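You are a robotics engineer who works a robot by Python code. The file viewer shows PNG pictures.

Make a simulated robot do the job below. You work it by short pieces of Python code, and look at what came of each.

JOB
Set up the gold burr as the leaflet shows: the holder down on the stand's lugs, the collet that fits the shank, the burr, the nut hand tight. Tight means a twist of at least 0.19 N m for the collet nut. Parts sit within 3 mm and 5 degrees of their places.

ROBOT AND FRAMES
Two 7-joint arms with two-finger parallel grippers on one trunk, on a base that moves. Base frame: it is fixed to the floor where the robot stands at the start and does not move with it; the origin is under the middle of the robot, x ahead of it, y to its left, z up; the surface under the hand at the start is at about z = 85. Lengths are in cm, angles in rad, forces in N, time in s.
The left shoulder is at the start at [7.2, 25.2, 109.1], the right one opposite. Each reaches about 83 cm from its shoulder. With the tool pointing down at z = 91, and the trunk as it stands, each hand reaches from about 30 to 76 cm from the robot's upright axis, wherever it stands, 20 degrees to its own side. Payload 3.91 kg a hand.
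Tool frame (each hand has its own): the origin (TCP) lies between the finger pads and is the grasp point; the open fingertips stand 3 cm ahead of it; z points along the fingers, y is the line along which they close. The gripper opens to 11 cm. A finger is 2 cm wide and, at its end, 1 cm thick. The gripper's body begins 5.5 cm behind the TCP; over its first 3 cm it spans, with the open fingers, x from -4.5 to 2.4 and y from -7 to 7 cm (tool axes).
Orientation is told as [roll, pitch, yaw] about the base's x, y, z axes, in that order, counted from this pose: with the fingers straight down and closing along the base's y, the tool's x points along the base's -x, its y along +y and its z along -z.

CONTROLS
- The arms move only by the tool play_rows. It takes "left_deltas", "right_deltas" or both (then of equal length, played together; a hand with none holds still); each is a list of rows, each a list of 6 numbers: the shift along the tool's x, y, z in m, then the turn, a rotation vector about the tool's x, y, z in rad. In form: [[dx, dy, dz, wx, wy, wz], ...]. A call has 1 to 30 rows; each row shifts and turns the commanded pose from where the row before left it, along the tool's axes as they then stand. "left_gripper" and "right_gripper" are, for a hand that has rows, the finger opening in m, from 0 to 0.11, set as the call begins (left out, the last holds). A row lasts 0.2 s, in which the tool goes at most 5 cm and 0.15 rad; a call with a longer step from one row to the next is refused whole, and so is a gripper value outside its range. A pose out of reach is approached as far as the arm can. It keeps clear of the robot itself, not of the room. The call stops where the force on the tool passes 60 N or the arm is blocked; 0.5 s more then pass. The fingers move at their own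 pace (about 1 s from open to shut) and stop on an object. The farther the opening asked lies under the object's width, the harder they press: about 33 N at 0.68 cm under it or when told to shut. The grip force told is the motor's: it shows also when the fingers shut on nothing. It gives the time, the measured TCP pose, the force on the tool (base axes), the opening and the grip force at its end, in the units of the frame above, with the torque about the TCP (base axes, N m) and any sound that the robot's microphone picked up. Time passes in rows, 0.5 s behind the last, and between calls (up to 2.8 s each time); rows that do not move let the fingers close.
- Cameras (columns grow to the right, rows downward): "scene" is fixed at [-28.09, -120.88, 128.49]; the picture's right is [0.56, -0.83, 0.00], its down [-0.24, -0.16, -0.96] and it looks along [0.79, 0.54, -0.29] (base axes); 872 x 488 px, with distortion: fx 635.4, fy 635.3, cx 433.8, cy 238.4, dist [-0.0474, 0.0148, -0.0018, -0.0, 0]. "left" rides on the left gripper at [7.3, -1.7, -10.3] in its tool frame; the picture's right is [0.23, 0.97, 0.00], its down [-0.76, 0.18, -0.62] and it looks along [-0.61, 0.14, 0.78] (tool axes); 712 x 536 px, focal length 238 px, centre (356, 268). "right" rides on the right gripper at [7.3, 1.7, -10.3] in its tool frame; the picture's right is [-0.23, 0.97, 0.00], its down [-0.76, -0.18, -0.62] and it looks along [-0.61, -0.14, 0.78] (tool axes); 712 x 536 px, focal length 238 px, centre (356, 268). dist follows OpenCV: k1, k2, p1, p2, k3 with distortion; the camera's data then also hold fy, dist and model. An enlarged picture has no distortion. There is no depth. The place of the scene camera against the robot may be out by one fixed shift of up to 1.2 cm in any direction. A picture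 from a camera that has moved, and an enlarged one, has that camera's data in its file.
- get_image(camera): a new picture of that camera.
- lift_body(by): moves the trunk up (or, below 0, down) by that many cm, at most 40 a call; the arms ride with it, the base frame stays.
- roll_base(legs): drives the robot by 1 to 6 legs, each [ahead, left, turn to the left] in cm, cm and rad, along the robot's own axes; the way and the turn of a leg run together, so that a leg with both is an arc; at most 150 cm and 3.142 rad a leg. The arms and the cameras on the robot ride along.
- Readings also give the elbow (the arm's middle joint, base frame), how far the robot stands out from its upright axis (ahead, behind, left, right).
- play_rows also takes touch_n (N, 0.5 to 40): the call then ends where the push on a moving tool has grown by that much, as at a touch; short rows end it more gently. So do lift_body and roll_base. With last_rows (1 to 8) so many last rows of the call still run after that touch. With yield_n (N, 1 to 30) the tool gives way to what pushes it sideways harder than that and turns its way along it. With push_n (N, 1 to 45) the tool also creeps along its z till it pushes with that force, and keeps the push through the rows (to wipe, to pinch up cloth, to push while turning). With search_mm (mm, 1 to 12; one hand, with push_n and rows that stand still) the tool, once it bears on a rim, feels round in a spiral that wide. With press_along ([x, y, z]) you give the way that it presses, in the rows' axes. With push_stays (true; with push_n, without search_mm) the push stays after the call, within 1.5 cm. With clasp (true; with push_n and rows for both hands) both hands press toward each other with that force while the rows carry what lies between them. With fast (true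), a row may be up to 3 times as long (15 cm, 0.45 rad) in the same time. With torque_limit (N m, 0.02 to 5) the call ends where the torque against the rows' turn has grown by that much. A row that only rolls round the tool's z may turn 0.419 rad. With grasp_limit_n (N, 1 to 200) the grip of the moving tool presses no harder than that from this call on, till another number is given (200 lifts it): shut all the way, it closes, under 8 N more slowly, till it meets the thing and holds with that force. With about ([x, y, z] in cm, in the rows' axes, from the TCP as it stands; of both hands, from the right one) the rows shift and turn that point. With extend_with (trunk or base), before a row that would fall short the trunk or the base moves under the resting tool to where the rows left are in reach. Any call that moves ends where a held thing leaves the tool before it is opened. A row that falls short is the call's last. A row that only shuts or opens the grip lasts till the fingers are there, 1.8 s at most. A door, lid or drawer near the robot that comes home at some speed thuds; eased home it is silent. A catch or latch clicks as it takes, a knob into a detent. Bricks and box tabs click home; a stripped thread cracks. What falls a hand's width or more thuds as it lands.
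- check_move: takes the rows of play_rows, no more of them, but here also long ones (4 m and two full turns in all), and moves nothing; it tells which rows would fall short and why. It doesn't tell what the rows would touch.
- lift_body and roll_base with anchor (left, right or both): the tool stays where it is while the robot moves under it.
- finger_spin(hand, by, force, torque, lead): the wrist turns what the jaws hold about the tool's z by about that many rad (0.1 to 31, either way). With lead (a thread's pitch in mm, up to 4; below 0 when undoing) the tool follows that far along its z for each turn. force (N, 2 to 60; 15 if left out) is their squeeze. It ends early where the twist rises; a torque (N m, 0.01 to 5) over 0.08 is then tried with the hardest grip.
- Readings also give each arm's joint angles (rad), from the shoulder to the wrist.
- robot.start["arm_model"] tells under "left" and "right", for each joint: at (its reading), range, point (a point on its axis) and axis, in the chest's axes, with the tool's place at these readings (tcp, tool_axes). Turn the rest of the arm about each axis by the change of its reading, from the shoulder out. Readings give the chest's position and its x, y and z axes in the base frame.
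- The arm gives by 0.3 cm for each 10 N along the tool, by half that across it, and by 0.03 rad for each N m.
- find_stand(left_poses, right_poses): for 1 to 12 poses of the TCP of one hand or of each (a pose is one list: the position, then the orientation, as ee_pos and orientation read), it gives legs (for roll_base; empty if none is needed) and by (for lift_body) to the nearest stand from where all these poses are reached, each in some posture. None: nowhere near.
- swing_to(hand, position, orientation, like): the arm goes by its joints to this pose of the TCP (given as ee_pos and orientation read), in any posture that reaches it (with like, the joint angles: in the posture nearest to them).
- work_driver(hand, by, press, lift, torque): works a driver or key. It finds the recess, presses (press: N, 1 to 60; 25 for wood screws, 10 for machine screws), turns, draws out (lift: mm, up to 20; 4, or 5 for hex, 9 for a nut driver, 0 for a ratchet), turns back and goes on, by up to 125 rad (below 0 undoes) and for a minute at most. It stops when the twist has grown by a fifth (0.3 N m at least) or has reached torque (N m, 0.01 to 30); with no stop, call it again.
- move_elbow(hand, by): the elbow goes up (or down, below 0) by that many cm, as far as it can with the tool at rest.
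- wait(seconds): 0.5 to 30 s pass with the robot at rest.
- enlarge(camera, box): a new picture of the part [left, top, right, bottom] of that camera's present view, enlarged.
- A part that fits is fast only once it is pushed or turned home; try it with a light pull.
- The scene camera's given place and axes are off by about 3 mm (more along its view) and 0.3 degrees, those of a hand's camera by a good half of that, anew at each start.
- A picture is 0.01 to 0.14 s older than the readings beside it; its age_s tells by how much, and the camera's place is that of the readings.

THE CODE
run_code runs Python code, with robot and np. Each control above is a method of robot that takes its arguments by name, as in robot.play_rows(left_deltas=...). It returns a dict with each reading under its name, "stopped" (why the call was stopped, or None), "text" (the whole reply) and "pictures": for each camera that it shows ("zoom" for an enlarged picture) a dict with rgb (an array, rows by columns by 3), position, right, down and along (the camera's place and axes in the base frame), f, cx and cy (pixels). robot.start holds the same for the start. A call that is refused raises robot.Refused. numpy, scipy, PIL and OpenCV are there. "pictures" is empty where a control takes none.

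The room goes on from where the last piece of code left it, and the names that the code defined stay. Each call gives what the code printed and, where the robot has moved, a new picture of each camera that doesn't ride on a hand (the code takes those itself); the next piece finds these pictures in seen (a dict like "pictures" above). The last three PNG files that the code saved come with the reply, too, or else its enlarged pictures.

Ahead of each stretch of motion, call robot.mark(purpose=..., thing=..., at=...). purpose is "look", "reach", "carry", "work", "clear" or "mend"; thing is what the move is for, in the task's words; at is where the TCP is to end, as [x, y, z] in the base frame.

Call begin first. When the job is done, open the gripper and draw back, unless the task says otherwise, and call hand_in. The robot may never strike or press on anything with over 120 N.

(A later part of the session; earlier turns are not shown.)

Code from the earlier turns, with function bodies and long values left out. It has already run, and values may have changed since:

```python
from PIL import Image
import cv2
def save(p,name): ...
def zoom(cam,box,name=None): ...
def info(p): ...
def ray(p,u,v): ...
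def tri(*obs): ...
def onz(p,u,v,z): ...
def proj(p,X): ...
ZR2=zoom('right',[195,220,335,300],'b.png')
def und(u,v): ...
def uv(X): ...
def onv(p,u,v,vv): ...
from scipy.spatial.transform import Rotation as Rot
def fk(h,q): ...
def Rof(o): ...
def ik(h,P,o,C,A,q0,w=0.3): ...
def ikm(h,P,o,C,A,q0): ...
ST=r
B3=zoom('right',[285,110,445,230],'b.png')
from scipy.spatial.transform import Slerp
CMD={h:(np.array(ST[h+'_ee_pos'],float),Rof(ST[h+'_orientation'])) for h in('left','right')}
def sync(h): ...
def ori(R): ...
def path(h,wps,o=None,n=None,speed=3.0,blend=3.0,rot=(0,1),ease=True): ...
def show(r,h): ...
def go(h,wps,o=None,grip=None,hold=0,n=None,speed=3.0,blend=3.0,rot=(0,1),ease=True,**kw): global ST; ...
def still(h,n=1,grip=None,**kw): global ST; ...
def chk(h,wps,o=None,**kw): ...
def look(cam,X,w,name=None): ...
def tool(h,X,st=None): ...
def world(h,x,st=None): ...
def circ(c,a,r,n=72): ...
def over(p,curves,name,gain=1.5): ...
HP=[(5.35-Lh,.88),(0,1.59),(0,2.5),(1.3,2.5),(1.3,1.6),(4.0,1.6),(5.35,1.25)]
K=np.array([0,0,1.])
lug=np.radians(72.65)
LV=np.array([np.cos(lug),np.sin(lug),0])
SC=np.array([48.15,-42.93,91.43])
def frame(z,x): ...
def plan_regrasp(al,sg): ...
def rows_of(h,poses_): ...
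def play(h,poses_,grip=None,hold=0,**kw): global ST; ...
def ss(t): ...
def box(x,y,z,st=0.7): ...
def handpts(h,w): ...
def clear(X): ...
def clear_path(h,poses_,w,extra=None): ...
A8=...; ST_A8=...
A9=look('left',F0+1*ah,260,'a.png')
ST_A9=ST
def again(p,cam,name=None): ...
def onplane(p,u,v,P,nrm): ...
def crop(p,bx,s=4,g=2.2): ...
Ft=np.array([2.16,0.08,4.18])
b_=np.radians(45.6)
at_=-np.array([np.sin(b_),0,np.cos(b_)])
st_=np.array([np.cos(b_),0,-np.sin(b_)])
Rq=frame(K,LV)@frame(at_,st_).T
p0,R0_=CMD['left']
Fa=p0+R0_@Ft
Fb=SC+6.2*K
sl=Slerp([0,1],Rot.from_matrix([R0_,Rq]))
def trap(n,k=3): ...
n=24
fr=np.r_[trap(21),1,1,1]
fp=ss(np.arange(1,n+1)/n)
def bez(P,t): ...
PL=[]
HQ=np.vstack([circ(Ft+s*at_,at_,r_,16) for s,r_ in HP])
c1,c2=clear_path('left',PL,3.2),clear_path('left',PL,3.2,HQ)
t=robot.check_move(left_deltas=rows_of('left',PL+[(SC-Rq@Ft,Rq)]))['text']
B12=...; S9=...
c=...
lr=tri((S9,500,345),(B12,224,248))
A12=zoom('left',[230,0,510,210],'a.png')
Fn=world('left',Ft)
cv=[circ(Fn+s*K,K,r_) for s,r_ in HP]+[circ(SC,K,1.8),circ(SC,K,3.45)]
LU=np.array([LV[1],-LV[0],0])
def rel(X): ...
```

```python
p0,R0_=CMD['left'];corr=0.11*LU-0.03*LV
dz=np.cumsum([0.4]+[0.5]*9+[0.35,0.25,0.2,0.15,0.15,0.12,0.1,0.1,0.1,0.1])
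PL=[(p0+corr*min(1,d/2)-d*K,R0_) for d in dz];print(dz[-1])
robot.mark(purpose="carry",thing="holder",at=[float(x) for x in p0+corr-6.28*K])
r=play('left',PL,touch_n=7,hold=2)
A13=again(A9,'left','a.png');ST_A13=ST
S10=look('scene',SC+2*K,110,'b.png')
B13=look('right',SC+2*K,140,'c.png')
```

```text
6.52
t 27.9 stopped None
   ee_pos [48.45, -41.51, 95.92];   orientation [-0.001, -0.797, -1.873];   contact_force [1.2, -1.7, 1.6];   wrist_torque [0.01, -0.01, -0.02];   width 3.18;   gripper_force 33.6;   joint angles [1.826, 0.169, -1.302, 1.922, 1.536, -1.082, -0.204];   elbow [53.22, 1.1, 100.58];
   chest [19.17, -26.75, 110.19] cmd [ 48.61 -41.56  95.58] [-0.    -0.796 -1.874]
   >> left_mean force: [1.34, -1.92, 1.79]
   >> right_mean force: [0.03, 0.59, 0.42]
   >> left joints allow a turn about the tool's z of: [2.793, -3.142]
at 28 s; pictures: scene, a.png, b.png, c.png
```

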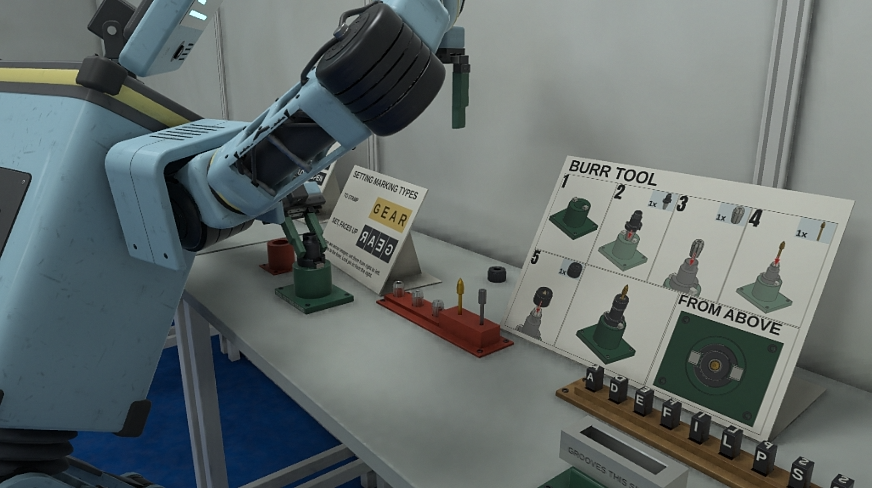

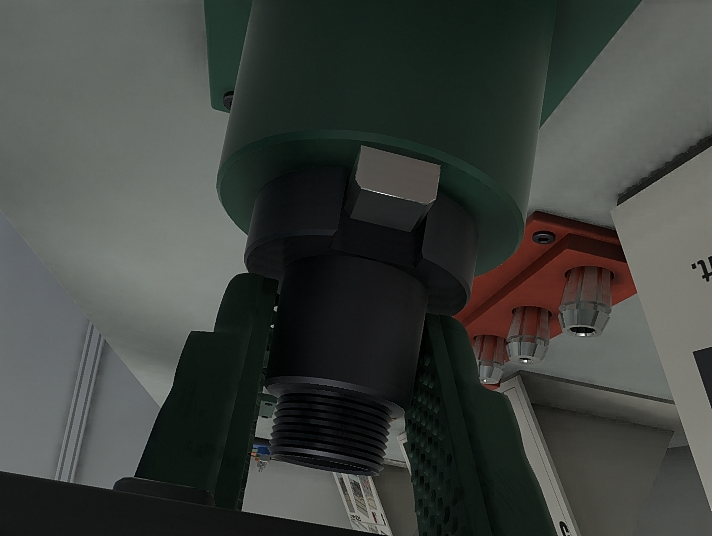

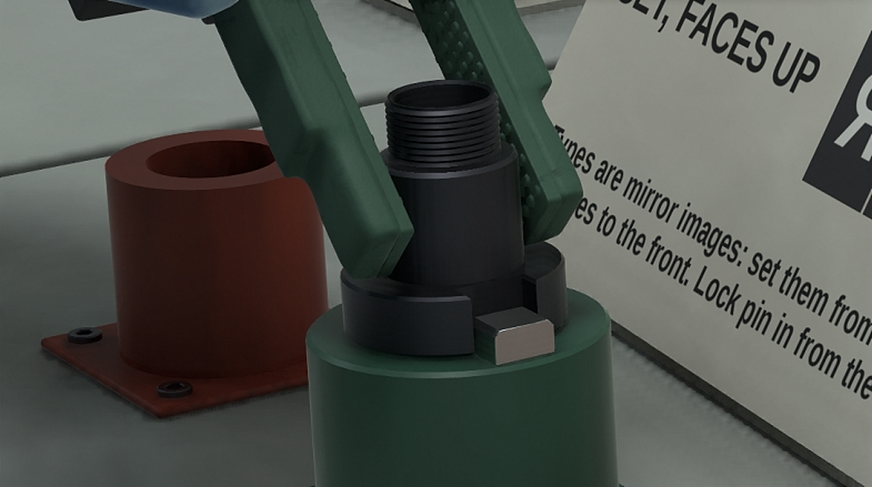

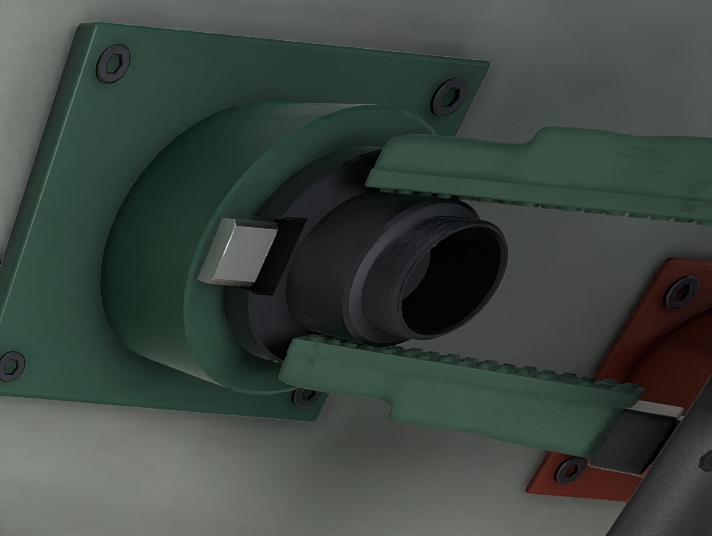

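```python
YT=lug-np.pi/2
pL,RL=CMD['left'];sync('right')
wl=[pL-6.5*RL[:,2],pL+17*LV+5.0*K];C2=np.array([53.78,-61.97,88.44])
wr=[[C2[0],C2[1],101],[C2[0],C2[1],92.8]]
rl,el=path('left',wl,n=14);rr,er=path('right',wr,[0,0,YT],n=14,blend=6,rot=(0,0.8))
print(clear_path('left',[el],5.2),clear_path('right',[er,(er[0]-2.3*K,er[1])],3.6))
t=robot.check_move(left_deltas=rl,right_deltas=rr)['text'];print(t)
if t.startswith('every'):
    robot.mark(purpose="clear",thing="holder",at=[float(x) for x in wl[-1]])
    r=still('left',1,grip=0.052)
    robot.mark(purpose="reach",thing="collet that fits the shank",at=[53.78,-61.97,90.5])
    ST=r=robot.play_rows(left_deltas=rl,right_deltas=rr,right_gripper=0.036);CMD['left']=el;CMD['right']=er;show(r,'left');show(r,'right')
    B14=look('right',C2,160,'a.png');ST_B14=ST
    S11=look('scene',C2+K,110,'b.png')
    A14=look('left',SC+3*K,120,'c.png');ST_A14=ST
```

```text
{'cup': 7.4, 'stand': 14.0, 'table': 12.7, 'sign': 12.8, 'leaf': 45.2} {'cup': 27.0, 'stand': 10.0, 'table': 2.4, 'sign': 2.7, 'leaf': 6.7}
every row is in reach
t 28.9 stopped None
   ee_pos [48.45, -41.55, 95.95];   orientation [-0.007, -0.794, -1.874];   contact_force [0.8, 0.9, 0.8];   wrist_torque [0.0, -0.03, -0.03];   width 5.17;   gripper_force 0.1;   joint angles [1.827, 0.166, -1.302, 1.918, 1.539, -1.086, -0.204];   elbow [53.48, 0.98, 100.97];
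   chest [19.16, -26.73, 110.19] cmd [ 48.61 -41.56  95.58] [-0.    -0.796 -1.874]
   >> left_mean force: [-0.07, -0.13, -0.9]
   >> right_mean force: [0.11, -0.05, 0.06]
   >> left joints allow a turn about the tool's z of: [2.793, -3.142]
t 32.0 stopped None
   ee_pos [53.67, -25.37, 100.51];   orientation [-0.003, -0.795, -1.872];   contact_force [-0.5, -0.4, 1.1];   wrist_torque [0.03, 0.0, -0.02];   width 5.17;   gripper_force 0.1;   joint angles [1.81, 0.593, -1.073, 2.039, 1.868, -1.264, -0.485];   elbow [49.4, 14.53, 102.04];
   chest [19.17, -26.73, 110.15] cmd [ 53.68 -25.33 100.58] [-0.    -0.796 -1.874]
   >> left joints allow a turn about the tool's z of: [2.443, -4.189]
   >> right joints allow a turn about the tool's z of: [5.236, -0.873]
t 32.0 stopped None
   ee_pos [53.7, -62.21, 92.96];   orientation [-0.003, 0.005, -0.303];   contact_force [-0.9, 0.0, 0.2];   wrist_torque [-0.02, 0.0, -0.01];   width 3.62;   gripper_force 0.0;   joint angles [0.072, 2.122, 0.319, 2.199, -1.262, 1.138, -2.063];   elbow [31.57, -79.92, 123.98];
   chest [19.17, -26.73, 110.15] cmd [ 53.78 -61.97  92.8 ] [ 0.     0.    -0.303]
   >> left joints allow a turn about the tool's z of: [2.443, -4.189]
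   >> right joints allow a turn about the tool's z of: [5.236, -0.873]
at 32 s; pictures: scene, a.png, b.png, c.png
```

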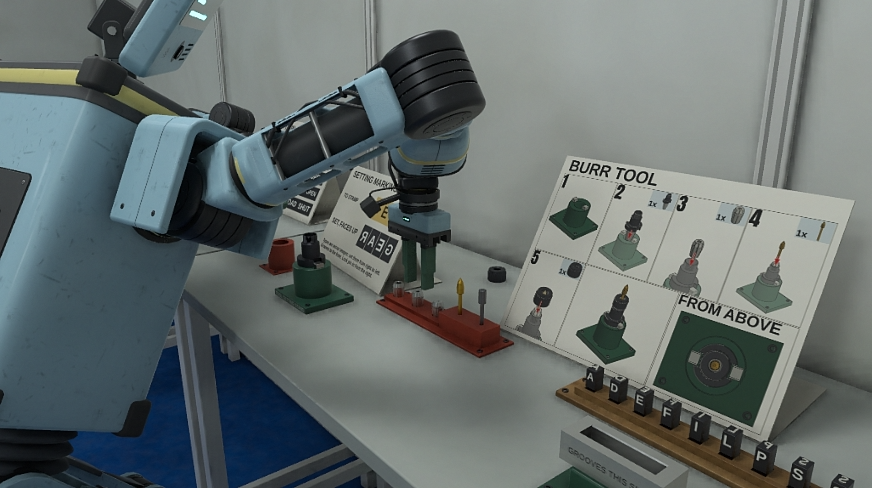

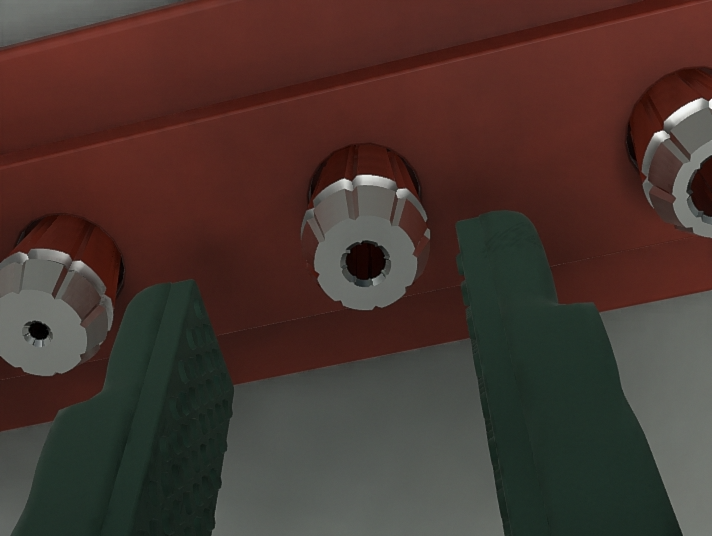

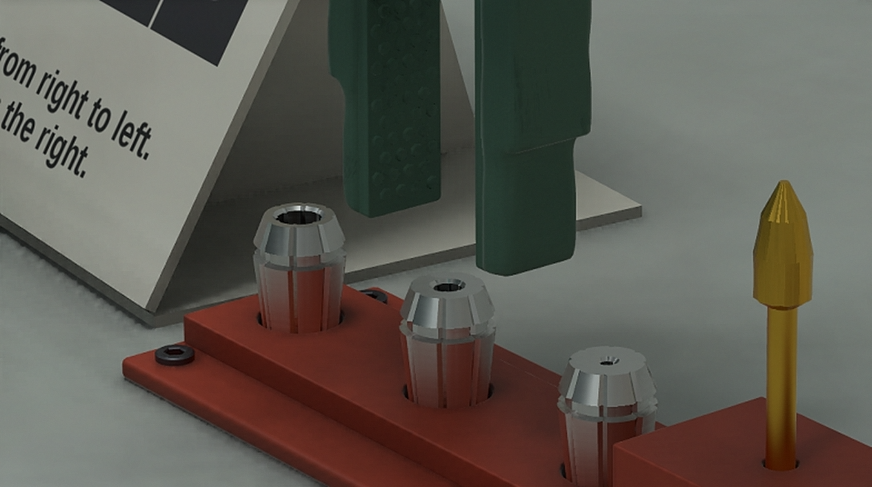

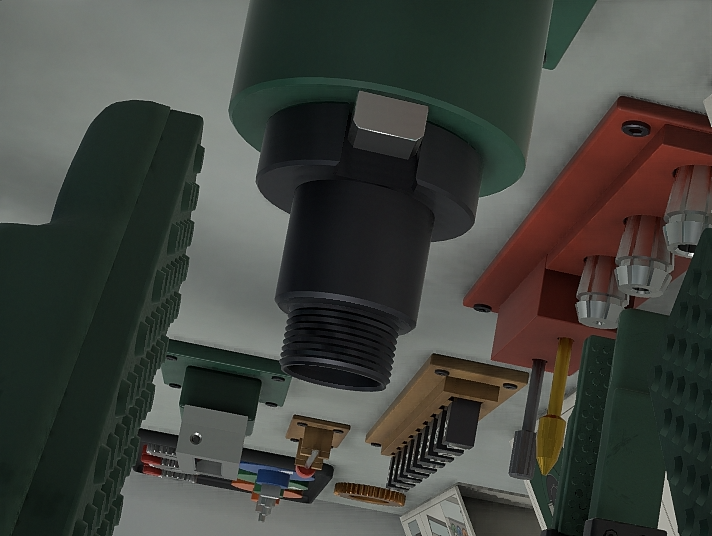

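```python
f1=tri((B14,193,279),(S11,476,266));f2=tri((B14,456,222),(S11,370,217));cc=tri((B14,366,262),(S11,448,286))
print(f1,f2,cc);print([tool('right',x[0]).round(2) for x in(f1,f2,cc)])
zt=ST['right_ee_pos'][2]-3.15
print([tool('right',onz(B14,*px,zt)).round(2) for px in[(193,279),(234,386),(456,222)]])
print(tri((ZR2,483,288),(B3,512,301),(B14,366,262)), tri((ZR2,483,288),(B3,512,301),(B14,366,262),(A12,507,496),(A14,640,289)))
zc=cc[0][2]
print('bore',np.linalg.norm(onz(B14,346,262,zc)-onz(B14,386,262,zc)),'chamfer',np.linalg.norm(onz(B14,341,262,zc)-onz(B14,391,262,zc)),'top',np.linalg.norm(onz(B14,315,262,zc)-onz(B14,417,262,zc)))
nrm=cc[0]-S11['position'];nrm[2]=0;nrm/=np.linalg.norm(nrm)
for nm,px in[('ring1',(400,314)),('ring1',(495,314)),('ring2',(400,326)),('ring2',(496,326)),('rack',(404,393)),('rack',(492,393))]:print(nm,onplane(S11,*px,cc[0],nrm).round(2))
Image.fromarray(crop(S11,[370,255,530,420],5,1.6)).save('a.png')
z=zoom('scene',[735,235,815,315],'b.png')
z=zoom('scene',[515,280,575,340],'c.png')
```

```text
(array([ 52.27, -63.87,  89.81]), [0.21, 0.21]) (array([ 53.37, -60.27,  89.83]), [0.2, 0.2]) (array([ 53.89, -61.97,  88.41]), [0.21, 0.21])
[array([ 0.85, -2.  ,  3.16]), array([0.88, 1.76, 3.13]), array([-0.13,  0.3 ,  4.55])]
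[array([ 1.06, -1.9 ,  3.16]), array([-0.77, -1.86,  3.15]), array([1.06, 1.84, 3.15])]
(array([ 53.8 , -61.93,  88.23]), [0.05, 0.03, 0.07]) (array([ 53.67, -61.88,  88.59]), [0.11, 0.11, 0.1, 0.18, 0.09])
bore 0.613366299365666 chamfer 0.766707876729285 top 1.5640841137148107
ring1 [ 53.38 -61.27  87.87]
ring1 [ 54.59 -62.95  87.85]
ring2 [ 53.38 -61.26  87.59]
ring2 [ 54.6  -62.96  87.57]
rack [ 53.42 -61.32  86.02]
rack [ 54.55 -62.88  86.  ]
at 32 s; pictures: a.png, b.png, c.png
```

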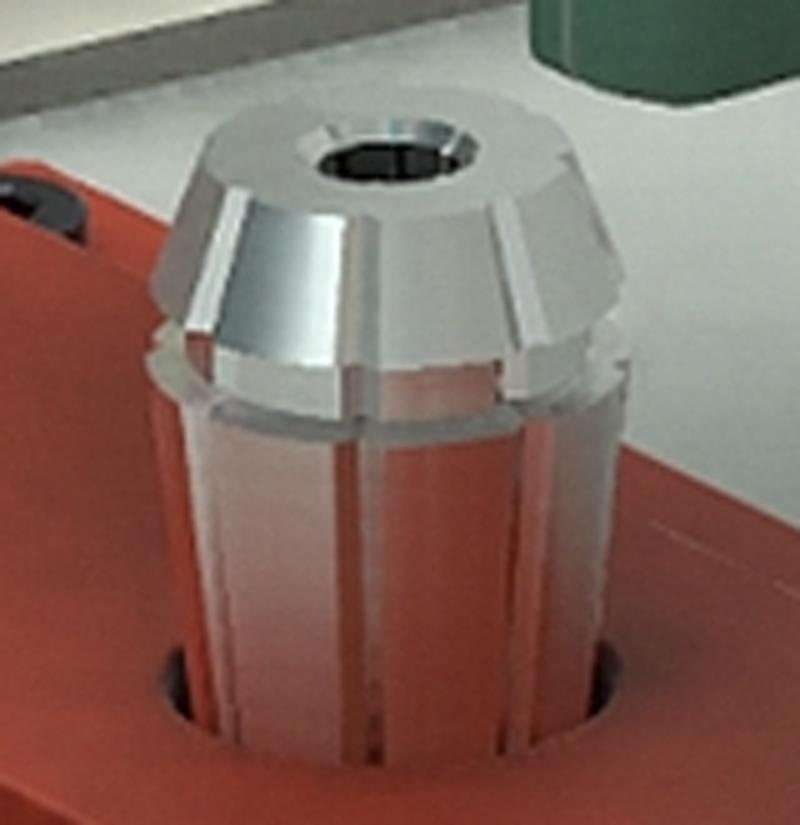

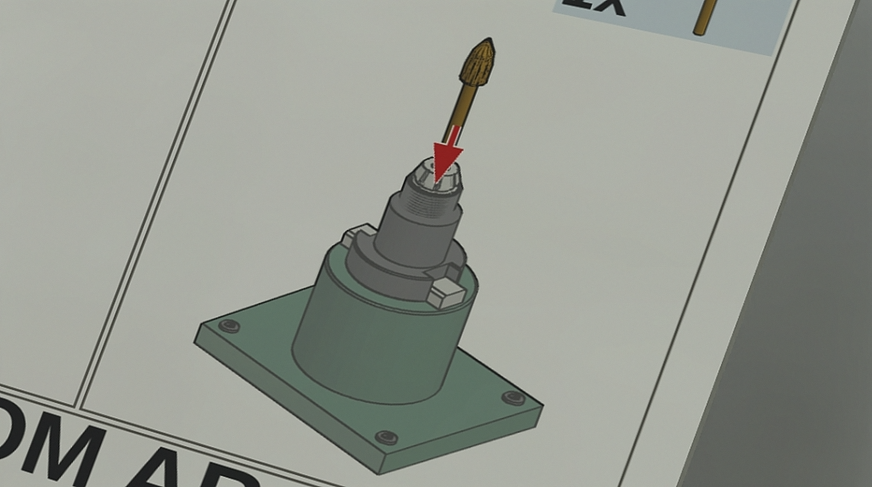

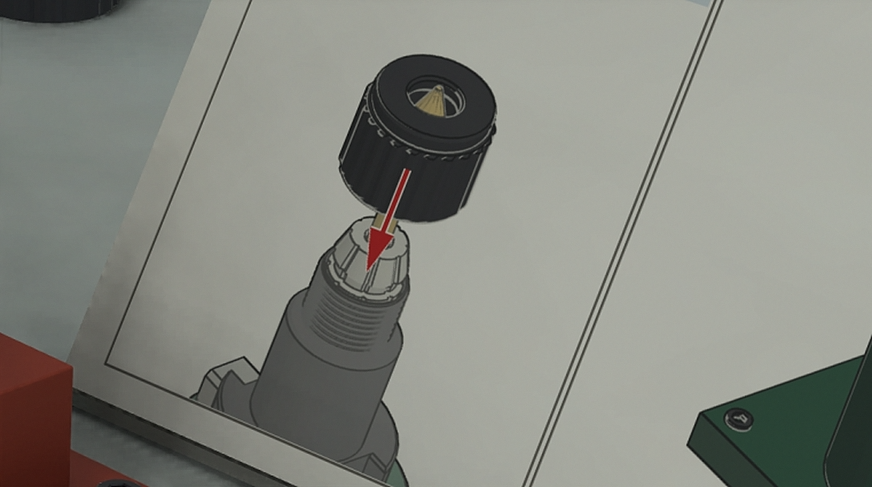

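```python
def ontool(p,h,st,px,z):
    R=Rof(st[h+'_orientation']);return tool(h,onplane(p,*px,world(h,[0,0,z],st),R[:,2]),st)
print([ontool(A9,'left',ST_A9,px,3.15).round(2) for px in[(278,279),(426,314)]],[ontool(A8,'left',ST_A8,px,3.15).round(2) for px in[(226,301),(492,360)]])
p0,R0_=CMD['right'];d=R0_@np.array([-0.08,0.43,0])
PC=p0+d-2.7*K
r=go('right',[p0+d-1.0*K,PC],speed=1.0,blend=0.5)
B15=again(B14,'right','a.png');ST_B15=ST
S12=look('scene',C2+K,110,'b.png')
```

```text
[array([ 0.99, -1.81,  3.15]), array([0.91, 1.63, 3.15])] [array([ 1.04, -2.68,  3.15]), array([1.  , 2.81, 3.15])]
t 33.3 stopped None
   ee_pos [53.88, -61.68, 90.23];   orientation [-0.003, 0.005, -0.303];   contact_force [0.2, 0.3, -0.1];   wrist_torque [0.01, -0.03, 0.01];   width 3.62;   gripper_force 0.1;   joint angles [-0.023, 2.149, 0.325, 2.199, -1.318, 1.059, -2.025];   elbow [33.33, -79.46, 123.44];
   chest [19.16, -26.73, 110.15] cmd [ 53.98 -61.58  90.1 ] [ 0.     0.    -0.303]
   >> right joints allow a turn about the tool's z of: [5.236, -0.873]
at 33 s; pictures: scene, a.png, b.png
```

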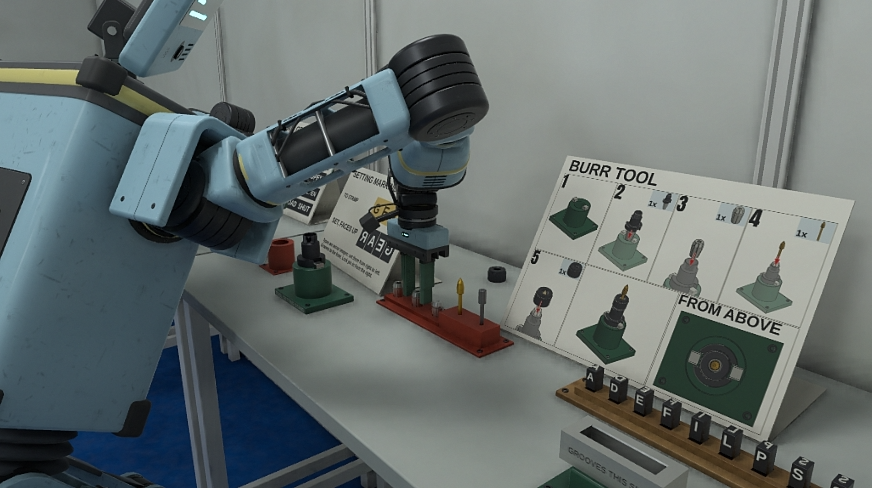

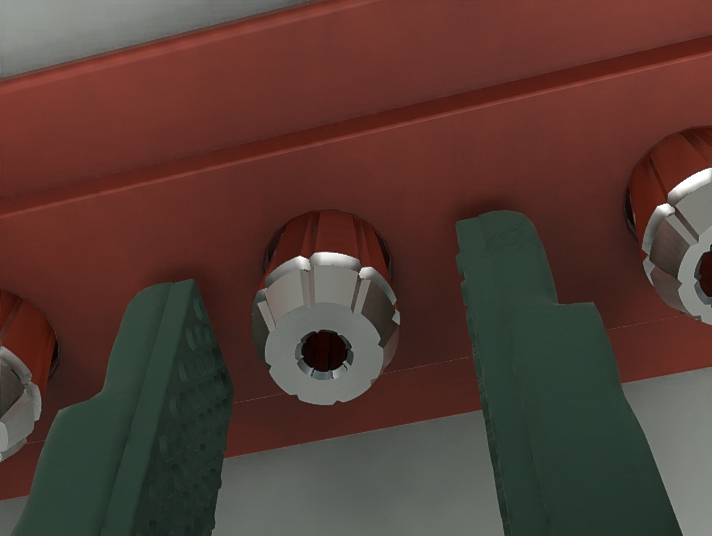

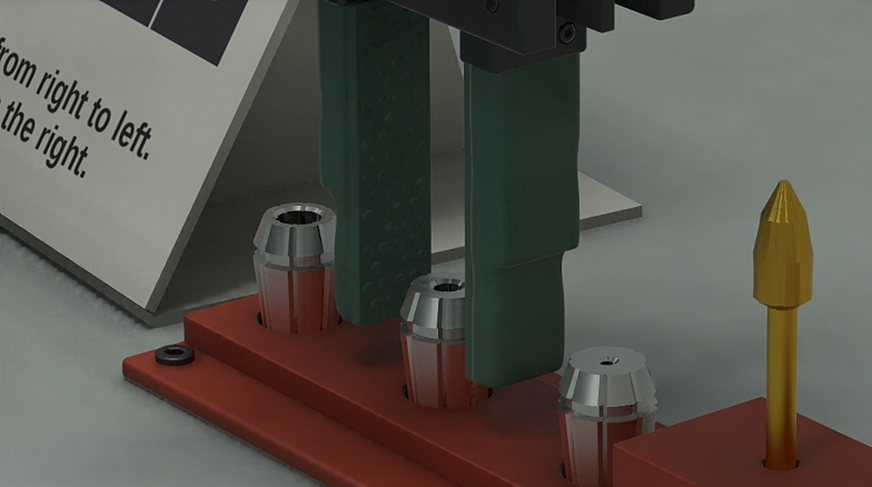

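```python
print(ontool(B15,'right',ST_B15,(324,354),1.85))
r=still('right',1,grip=0.0)
B16=again(B14,'right','a.png');ST_B16=ST
S13=look('scene',C2+K,110,'b.png')
PSr=np.array([48.30,-42.60,102.3])
wp=[[PC[0],PC[1],104],[PSr[0],PSr[1],104.5],PSr]
chk('right',wp+[PSr-3*K],blend=6)
```

```text
[ 0.06804627 -0.18141177  1.85      ]
t 34.1 stopped None
   ee_pos [53.9, -61.68, 90.23];   orientation [-0.001, 0.005, -0.303];   contact_force [-0.1, 0.1, -0.3];   wrist_torque [0.01, -0.03, -0.02];   width 1.96;   gripper_force 33.3;   joint angles [-0.023, 2.149, 0.325, 2.199, -1.318, 1.059, -2.025];   elbow [33.33, -79.46, 123.44];
   chest [19.17, -26.73, 110.15] cmd [ 53.98 -61.58  90.1 ] [ 0.     0.    -0.303]
   >> left_mean force: [0.05, -0.21, 0.13]
   >> right_mean force: [0.08, 0.14, 0.02]
   >> right joints allow a turn about the tool's z of: [5.236, -0.873]
18 every row is in reach
at 34 s; pictures: scene, a.png, b.png
```

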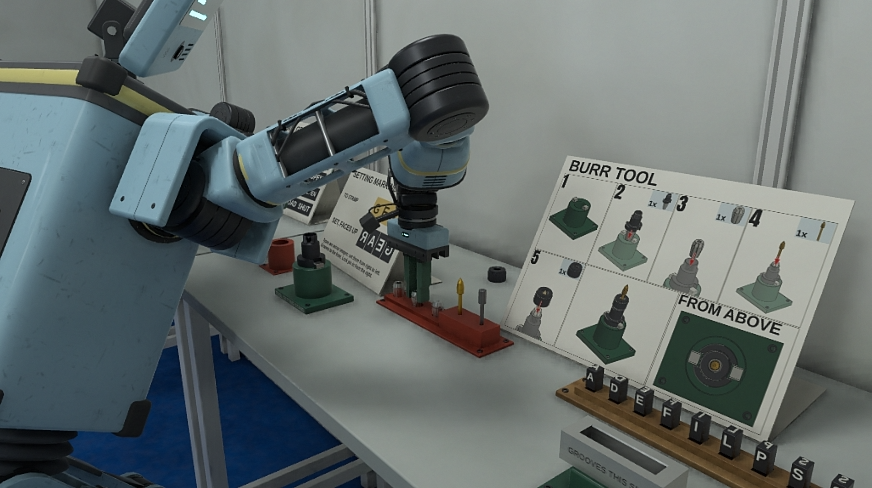

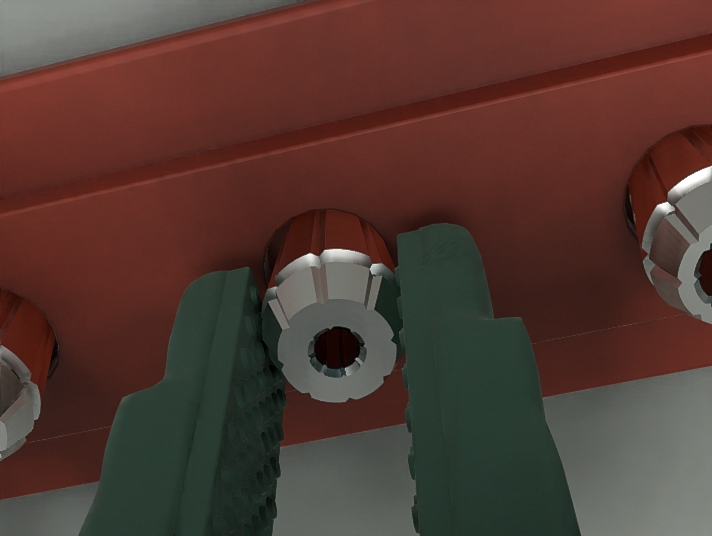

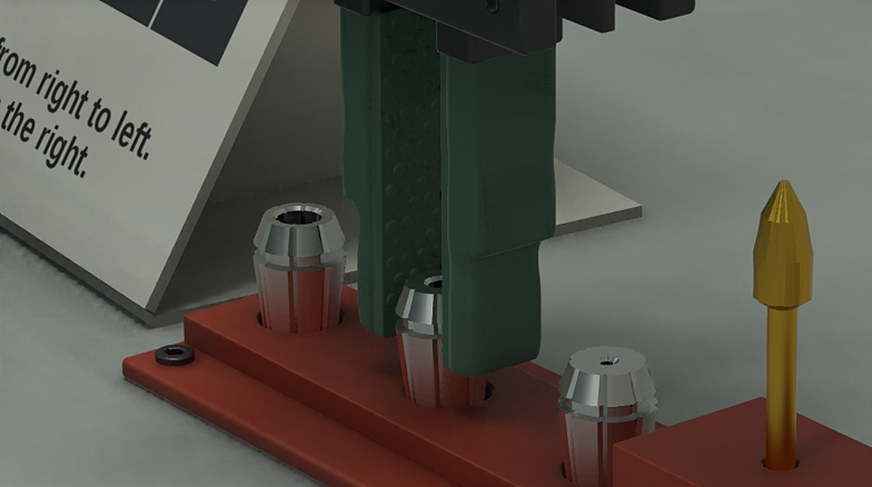

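```python
PSr=np.array([48.33,-42.75,102.2])
wp=[[PC[0],PC[1],104],[PSr[0],PSr[1],104.5],PSr]
robot.mark(purpose="carry",thing="collet that fits the shank",at=[48.33,-42.75,99.9])
r=go('right',wp,blend=6,speed=2.6)
B17=again(B14,'right','a.png');ST_B17=ST
S14=look('scene',SC+6*K,110,'b.png')
A15=look('left',SC+6.5*K,120,'c.png')
```

```text
t 38.3 stopped None
   ee_pos [48.21, -42.77, 102.06];   orientation [-0.001, 0.005, -0.303];   contact_force [0.6, 0.0, -1.0];   wrist_torque [0.01, 0.03, -0.02];   width 1.96;   gripper_force 33.3;   joint angles [-0.157, 2.45, 1.061, 2.313, -0.988, 1.255, -1.489];   elbow [39.48, -71.39, 129.19];
   chest [19.17, -26.73, 110.15] cmd [ 48.33 -42.75 102.2 ] [ 0.     0.    -0.303]
   >> right joints allow a turn about the tool's z of: [4.538, -1.571]
at 38 s; pictures: scene, a.png, b.png, c.png
```

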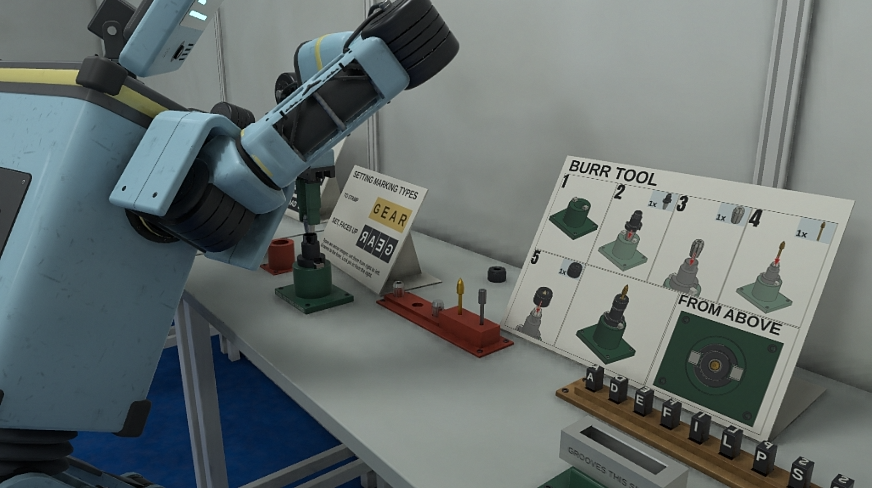

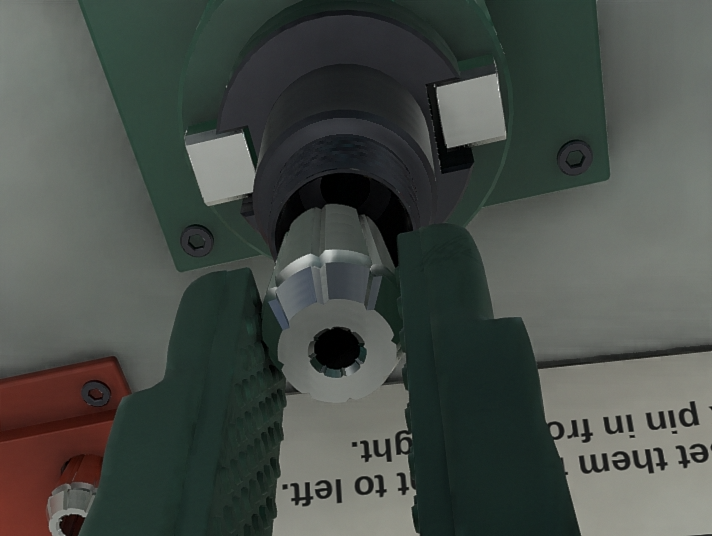

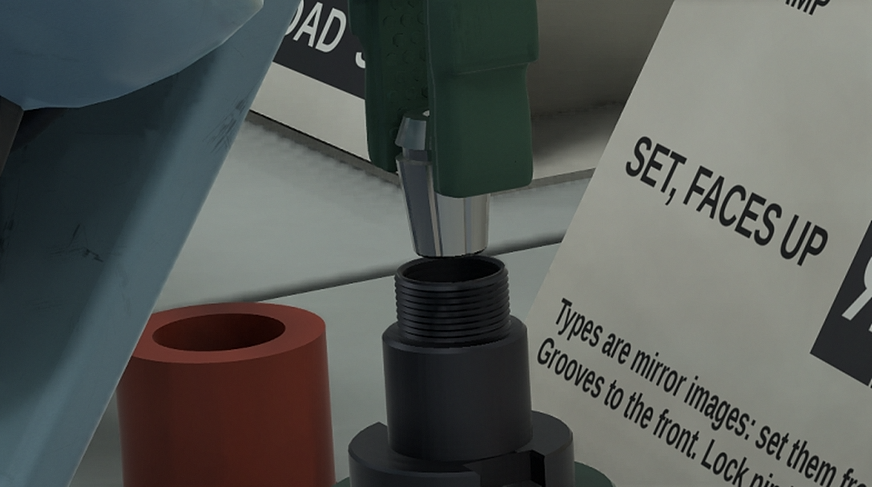

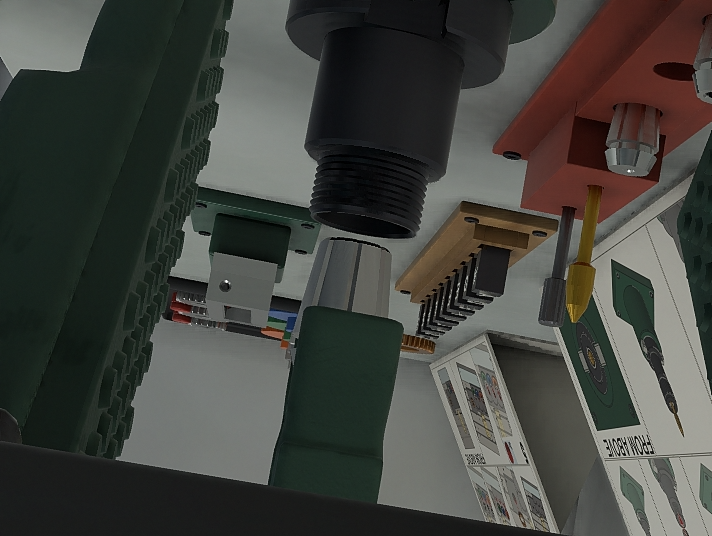

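```python
def rect(p,c,hw,z0,z1,s=80,gain=1.8,grid=True):
    n_=np.array([c[0],c[1],0.])-np.array([*p['position'][:2],0]);n_/=np.linalg.norm(n_);e=np.cross(n_,K)
    xs=np.arange(-hw*s,hw*s+1)/s;zs=z1-np.arange(0,(z1-z0)*s+1)/s
    X=np.array([c[0],c[1],0])+xs[None,:,None]*e+zs[:,None,None]*K
    m=proj(p,X).astype(np.float32)
    im=np.clip(cv2.remap(p['rgb'].astype(np.uint8),m[...,0],m[...,1],cv2.INTER_CUBIC)*gain,0,255).astype(np.uint8)
    if grid:
        im[::4,int(hw*s)]=(255,0,0)
        for z in np.arange(np.ceil(z0),z1):
            y=int((z1-z)*s);im[y,:20]=(255,255,0);cv2.putText(im,'%d'%z,(22,y+4),0,0.4,(255,255,0))
    return im,e
def two(pa,pb,ca,cb,z0,z1,name,hw=2.5,s=80,gain=1.8):
    i1,e1=rect(pa,ca,hw,z0,z1,s,gain);i2,e2=rect(pb,cb,hw,z0,z1,s,gain)
    Image.fromarray(np.hstack([i1,i2])).save(name);return e1,e2
cL=onplane(A15,365,222,SC,LV);cS=onplane(S14,451,268,SC,np.array([.7,.714,0]));print(cL,cS)
print(two(A15,S14,cL,cS,94,101,'a.png'))
```

```text
[ 48.0493044  -42.89854039  96.84812894] [ 48.27670078 -43.05421645  96.94378908]
(array([-0.96827903,  0.2498714 ,  0.        ]), array([ 0.71376599, -0.70038426,  0.        ]))
at 38 s; pictures: a.png
```

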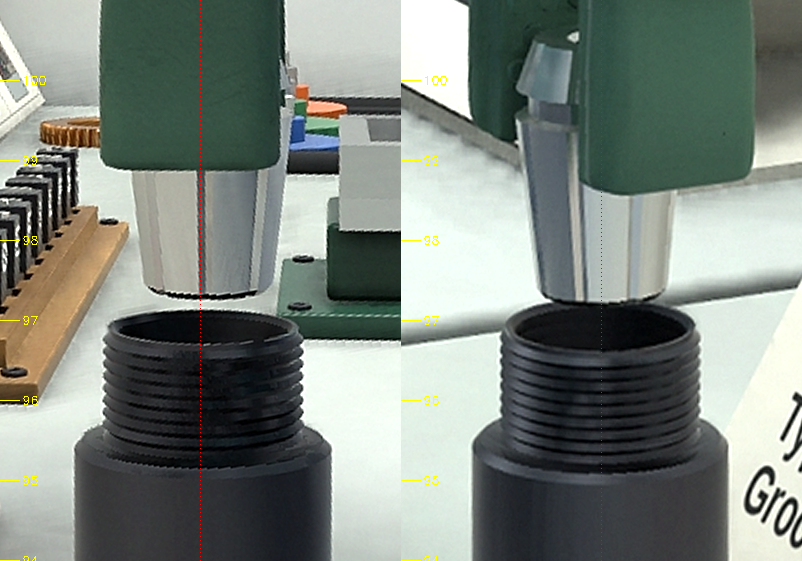

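```python
p0,R0_=CMD['right'];corr=np.array([0.07,0.07,0])
dz=np.cumsum([0.3,0.45,0.45,0.35,0.25,0.15,0.1,0.08,0.07])
PL=[(p0+corr*min(1,d/.5)-d*K,R0_) for d in dz];print(dz[-1])
r=play('right',PL,touch_n=3,hold=2)
S15=look('scene',SC+6*K,110);A16=look('left',SC+6.5*K,120)
two(A16,S15,cL,cS,94,101,'a.png')
B18=again(B14,'right','b.png');ST_B18=ST
```

```text
2.1999999999999997
t 40.7 stopped None
   ee_pos [48.39, -42.81, 100.05];   orientation [-0.001, 0.005, -0.303];   contact_force [-0.2, 0.8, 0.2];   wrist_torque [0.02, -0.02, -0.03];   width 1.96;   gripper_force 32.5;   joint angles [-0.188, 2.463, 1.026, 2.337, -1.045, 1.204, -1.463];   elbow [40.39, -71.0, 128.73];
   chest [19.17, -26.73, 110.16] cmd [ 48.4  -42.68 100.  ] [ 0.     0.    -0.303]
   >> left_mean force: [-0.06, -0.03, 0.51]
   >> right_mean force: [-0.2, 0.24, -0.82]
   >> right joints allow a turn about the tool's z of: [4.538, -1.571]
at 41 s; pictures: scene, a.png, b.png
```

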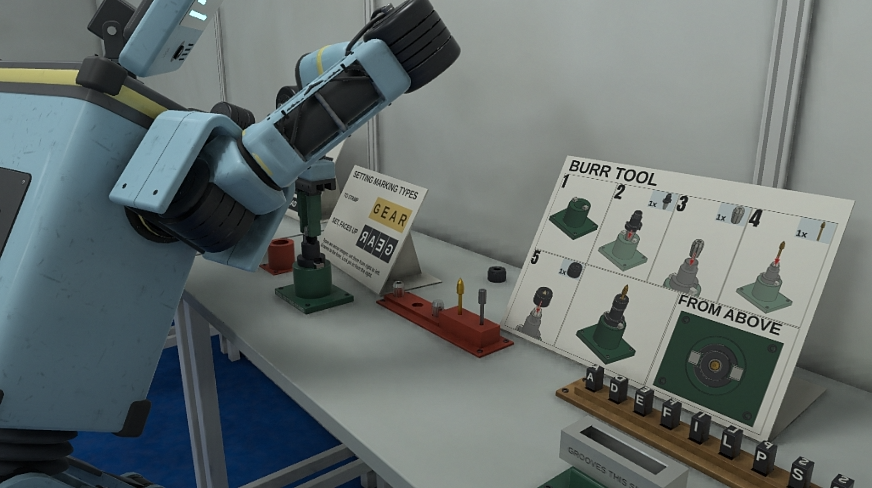

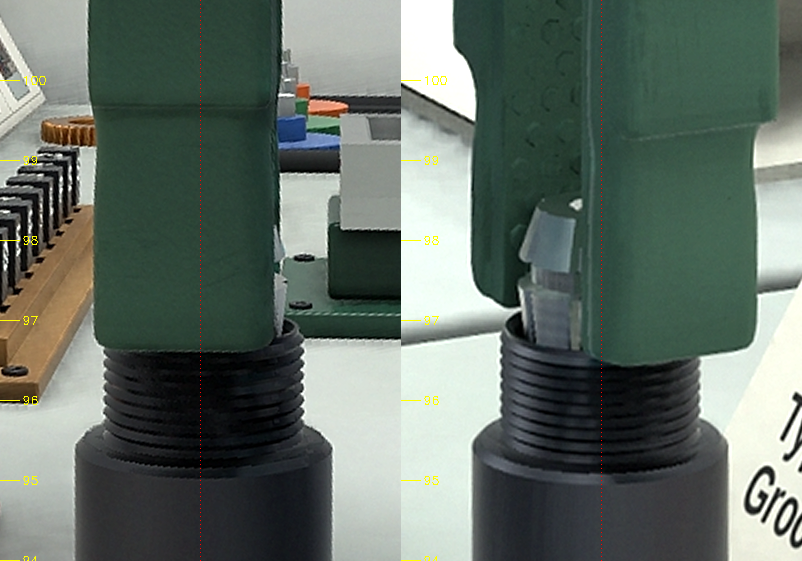

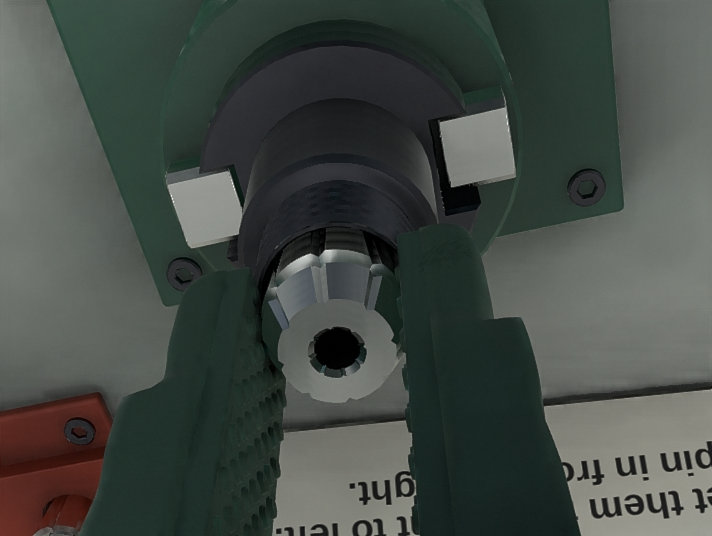

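```python
robot.mark(purpose="clear",thing="collet that fits the shank",at=[48.4,-42.68,103.0])
r=still('right',1,grip=0.03)
S16=look('scene',SC+6*K,110);A17=look('left',SC+6.5*K,120)
two(A17,S16,cL,cS,94,101,'a.png')
B19=again(B14,'right','b.png');ST_B19=ST;CMD19=CMD['right'][0].copy()
GB=np.array([50.6,-72.52,88.04])
S17=look('scene',GB+3*K,130);A18=look('left',GB+3*K,100)
two(A18,S17,GB,GB,87,95,'c.png',hw=2,gain=1.4)
```

```text
t 41.3 stopped None
   ee_pos [48.39, -42.81, 100.05];   orientation [-0.001, 0.005, -0.303];   contact_force [0.1, -0.1, -0.1];   wrist_torque [0.0, -0.02, 0.02];   width 2.95;   gripper_force 0.1;   joint angles [-0.188, 2.463, 1.026, 2.337, -1.045, 1.204, -1.463];   elbow [40.39, -71.0, 128.73];
   chest [19.16, -26.73, 110.16] cmd [ 48.4  -42.68 100.  ] [ 0.     0.    -0.303]
   >> left_mean force: [0.27, 0.12, -0.23]
   >> right_mean force: [-0.01, 0.62, 0.34]
   >> right joints allow a turn about the tool's z of: [4.538, -1.571]
at 41 s; pictures: scene, a.png, b.png, c.png
```

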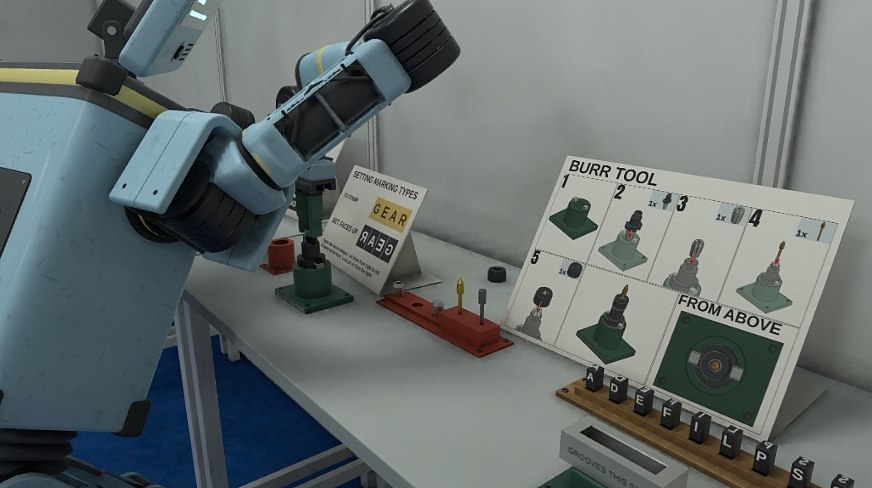

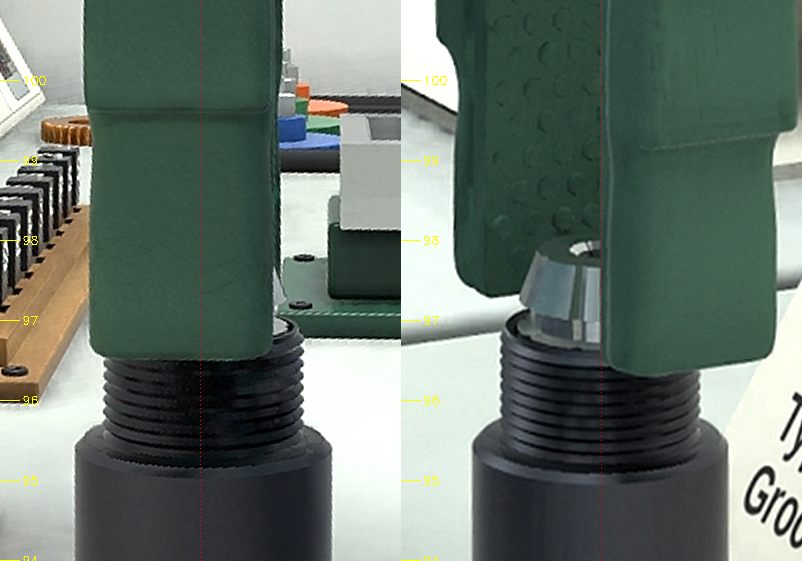

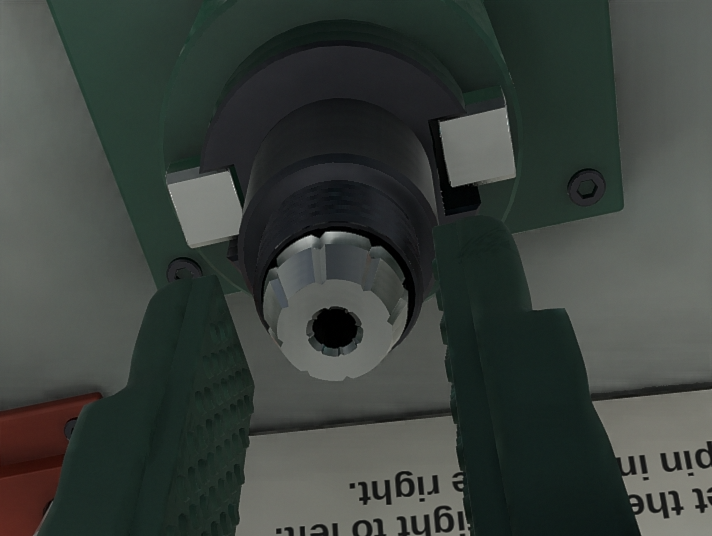

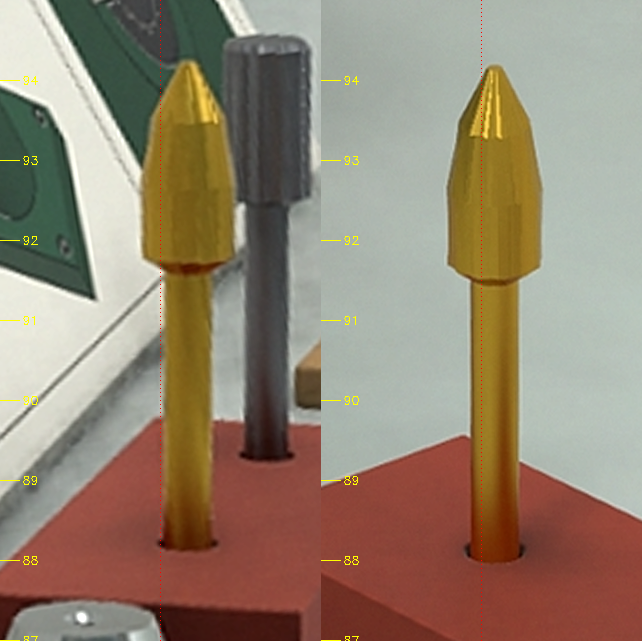

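```python
p0=CMD['right'][0];PB=np.array([50.79,-72.25,96.6])
wp=[[p0[0],p0[1],104.5],[PB[0],PB[1],102],PB]
rows,end=path('right',wp+[PB-2.6*K],blend=3);t=robot.check_move(right_deltas=rows)['text'];print(t,clear_path('right',[end],3.0))
if t.startswith('every'):
    robot.mark(purpose="reach",thing="gold burr",at=[50.79,-72.25,94.1])
    r=go('right',wp,blend=3,speed=3.6)
    B20=again(B14,'right','a.png');ST_B20=ST
    S18=look('scene',GB+4*K,130,'b.png')
    A19=look('left',GB+4*K,100);two(A19,S18,GB,GB,90,97,'c.png',hw=3,gain=1.4)
    S19=look('scene',SC+7*K,110);A20=look('left',SC+7*K,120)
```

```text
every row is in reach {'cup': 38.1, 'stand': 19.8, 'table': 5.9, 'sign': 13.4, 'leaf': 7.3}
t 44.9 stopped None
   ee_pos [50.69, -72.14, 96.75];   orientation [-0.004, 0.002, -0.302];   contact_force [0.1, -0.1, 0.5];   wrist_torque [-0.03, 0.0, 0.0];   width 2.95;   gripper_force 0.0;   joint angles [0.002, 1.553, 0.754, 2.119, -1.468, 1.773, -2.292];   elbow [23.5, -85.43, 109.1];
   chest [19.16, -26.73, 110.18] cmd [ 50.79 -72.25  96.6 ] [ 0.     0.    -0.303]
   >> right joints allow a turn about the tool's z of: [5.236, -0.698]
at 45 s; pictures: scene, a.png, b.png, c.png
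```

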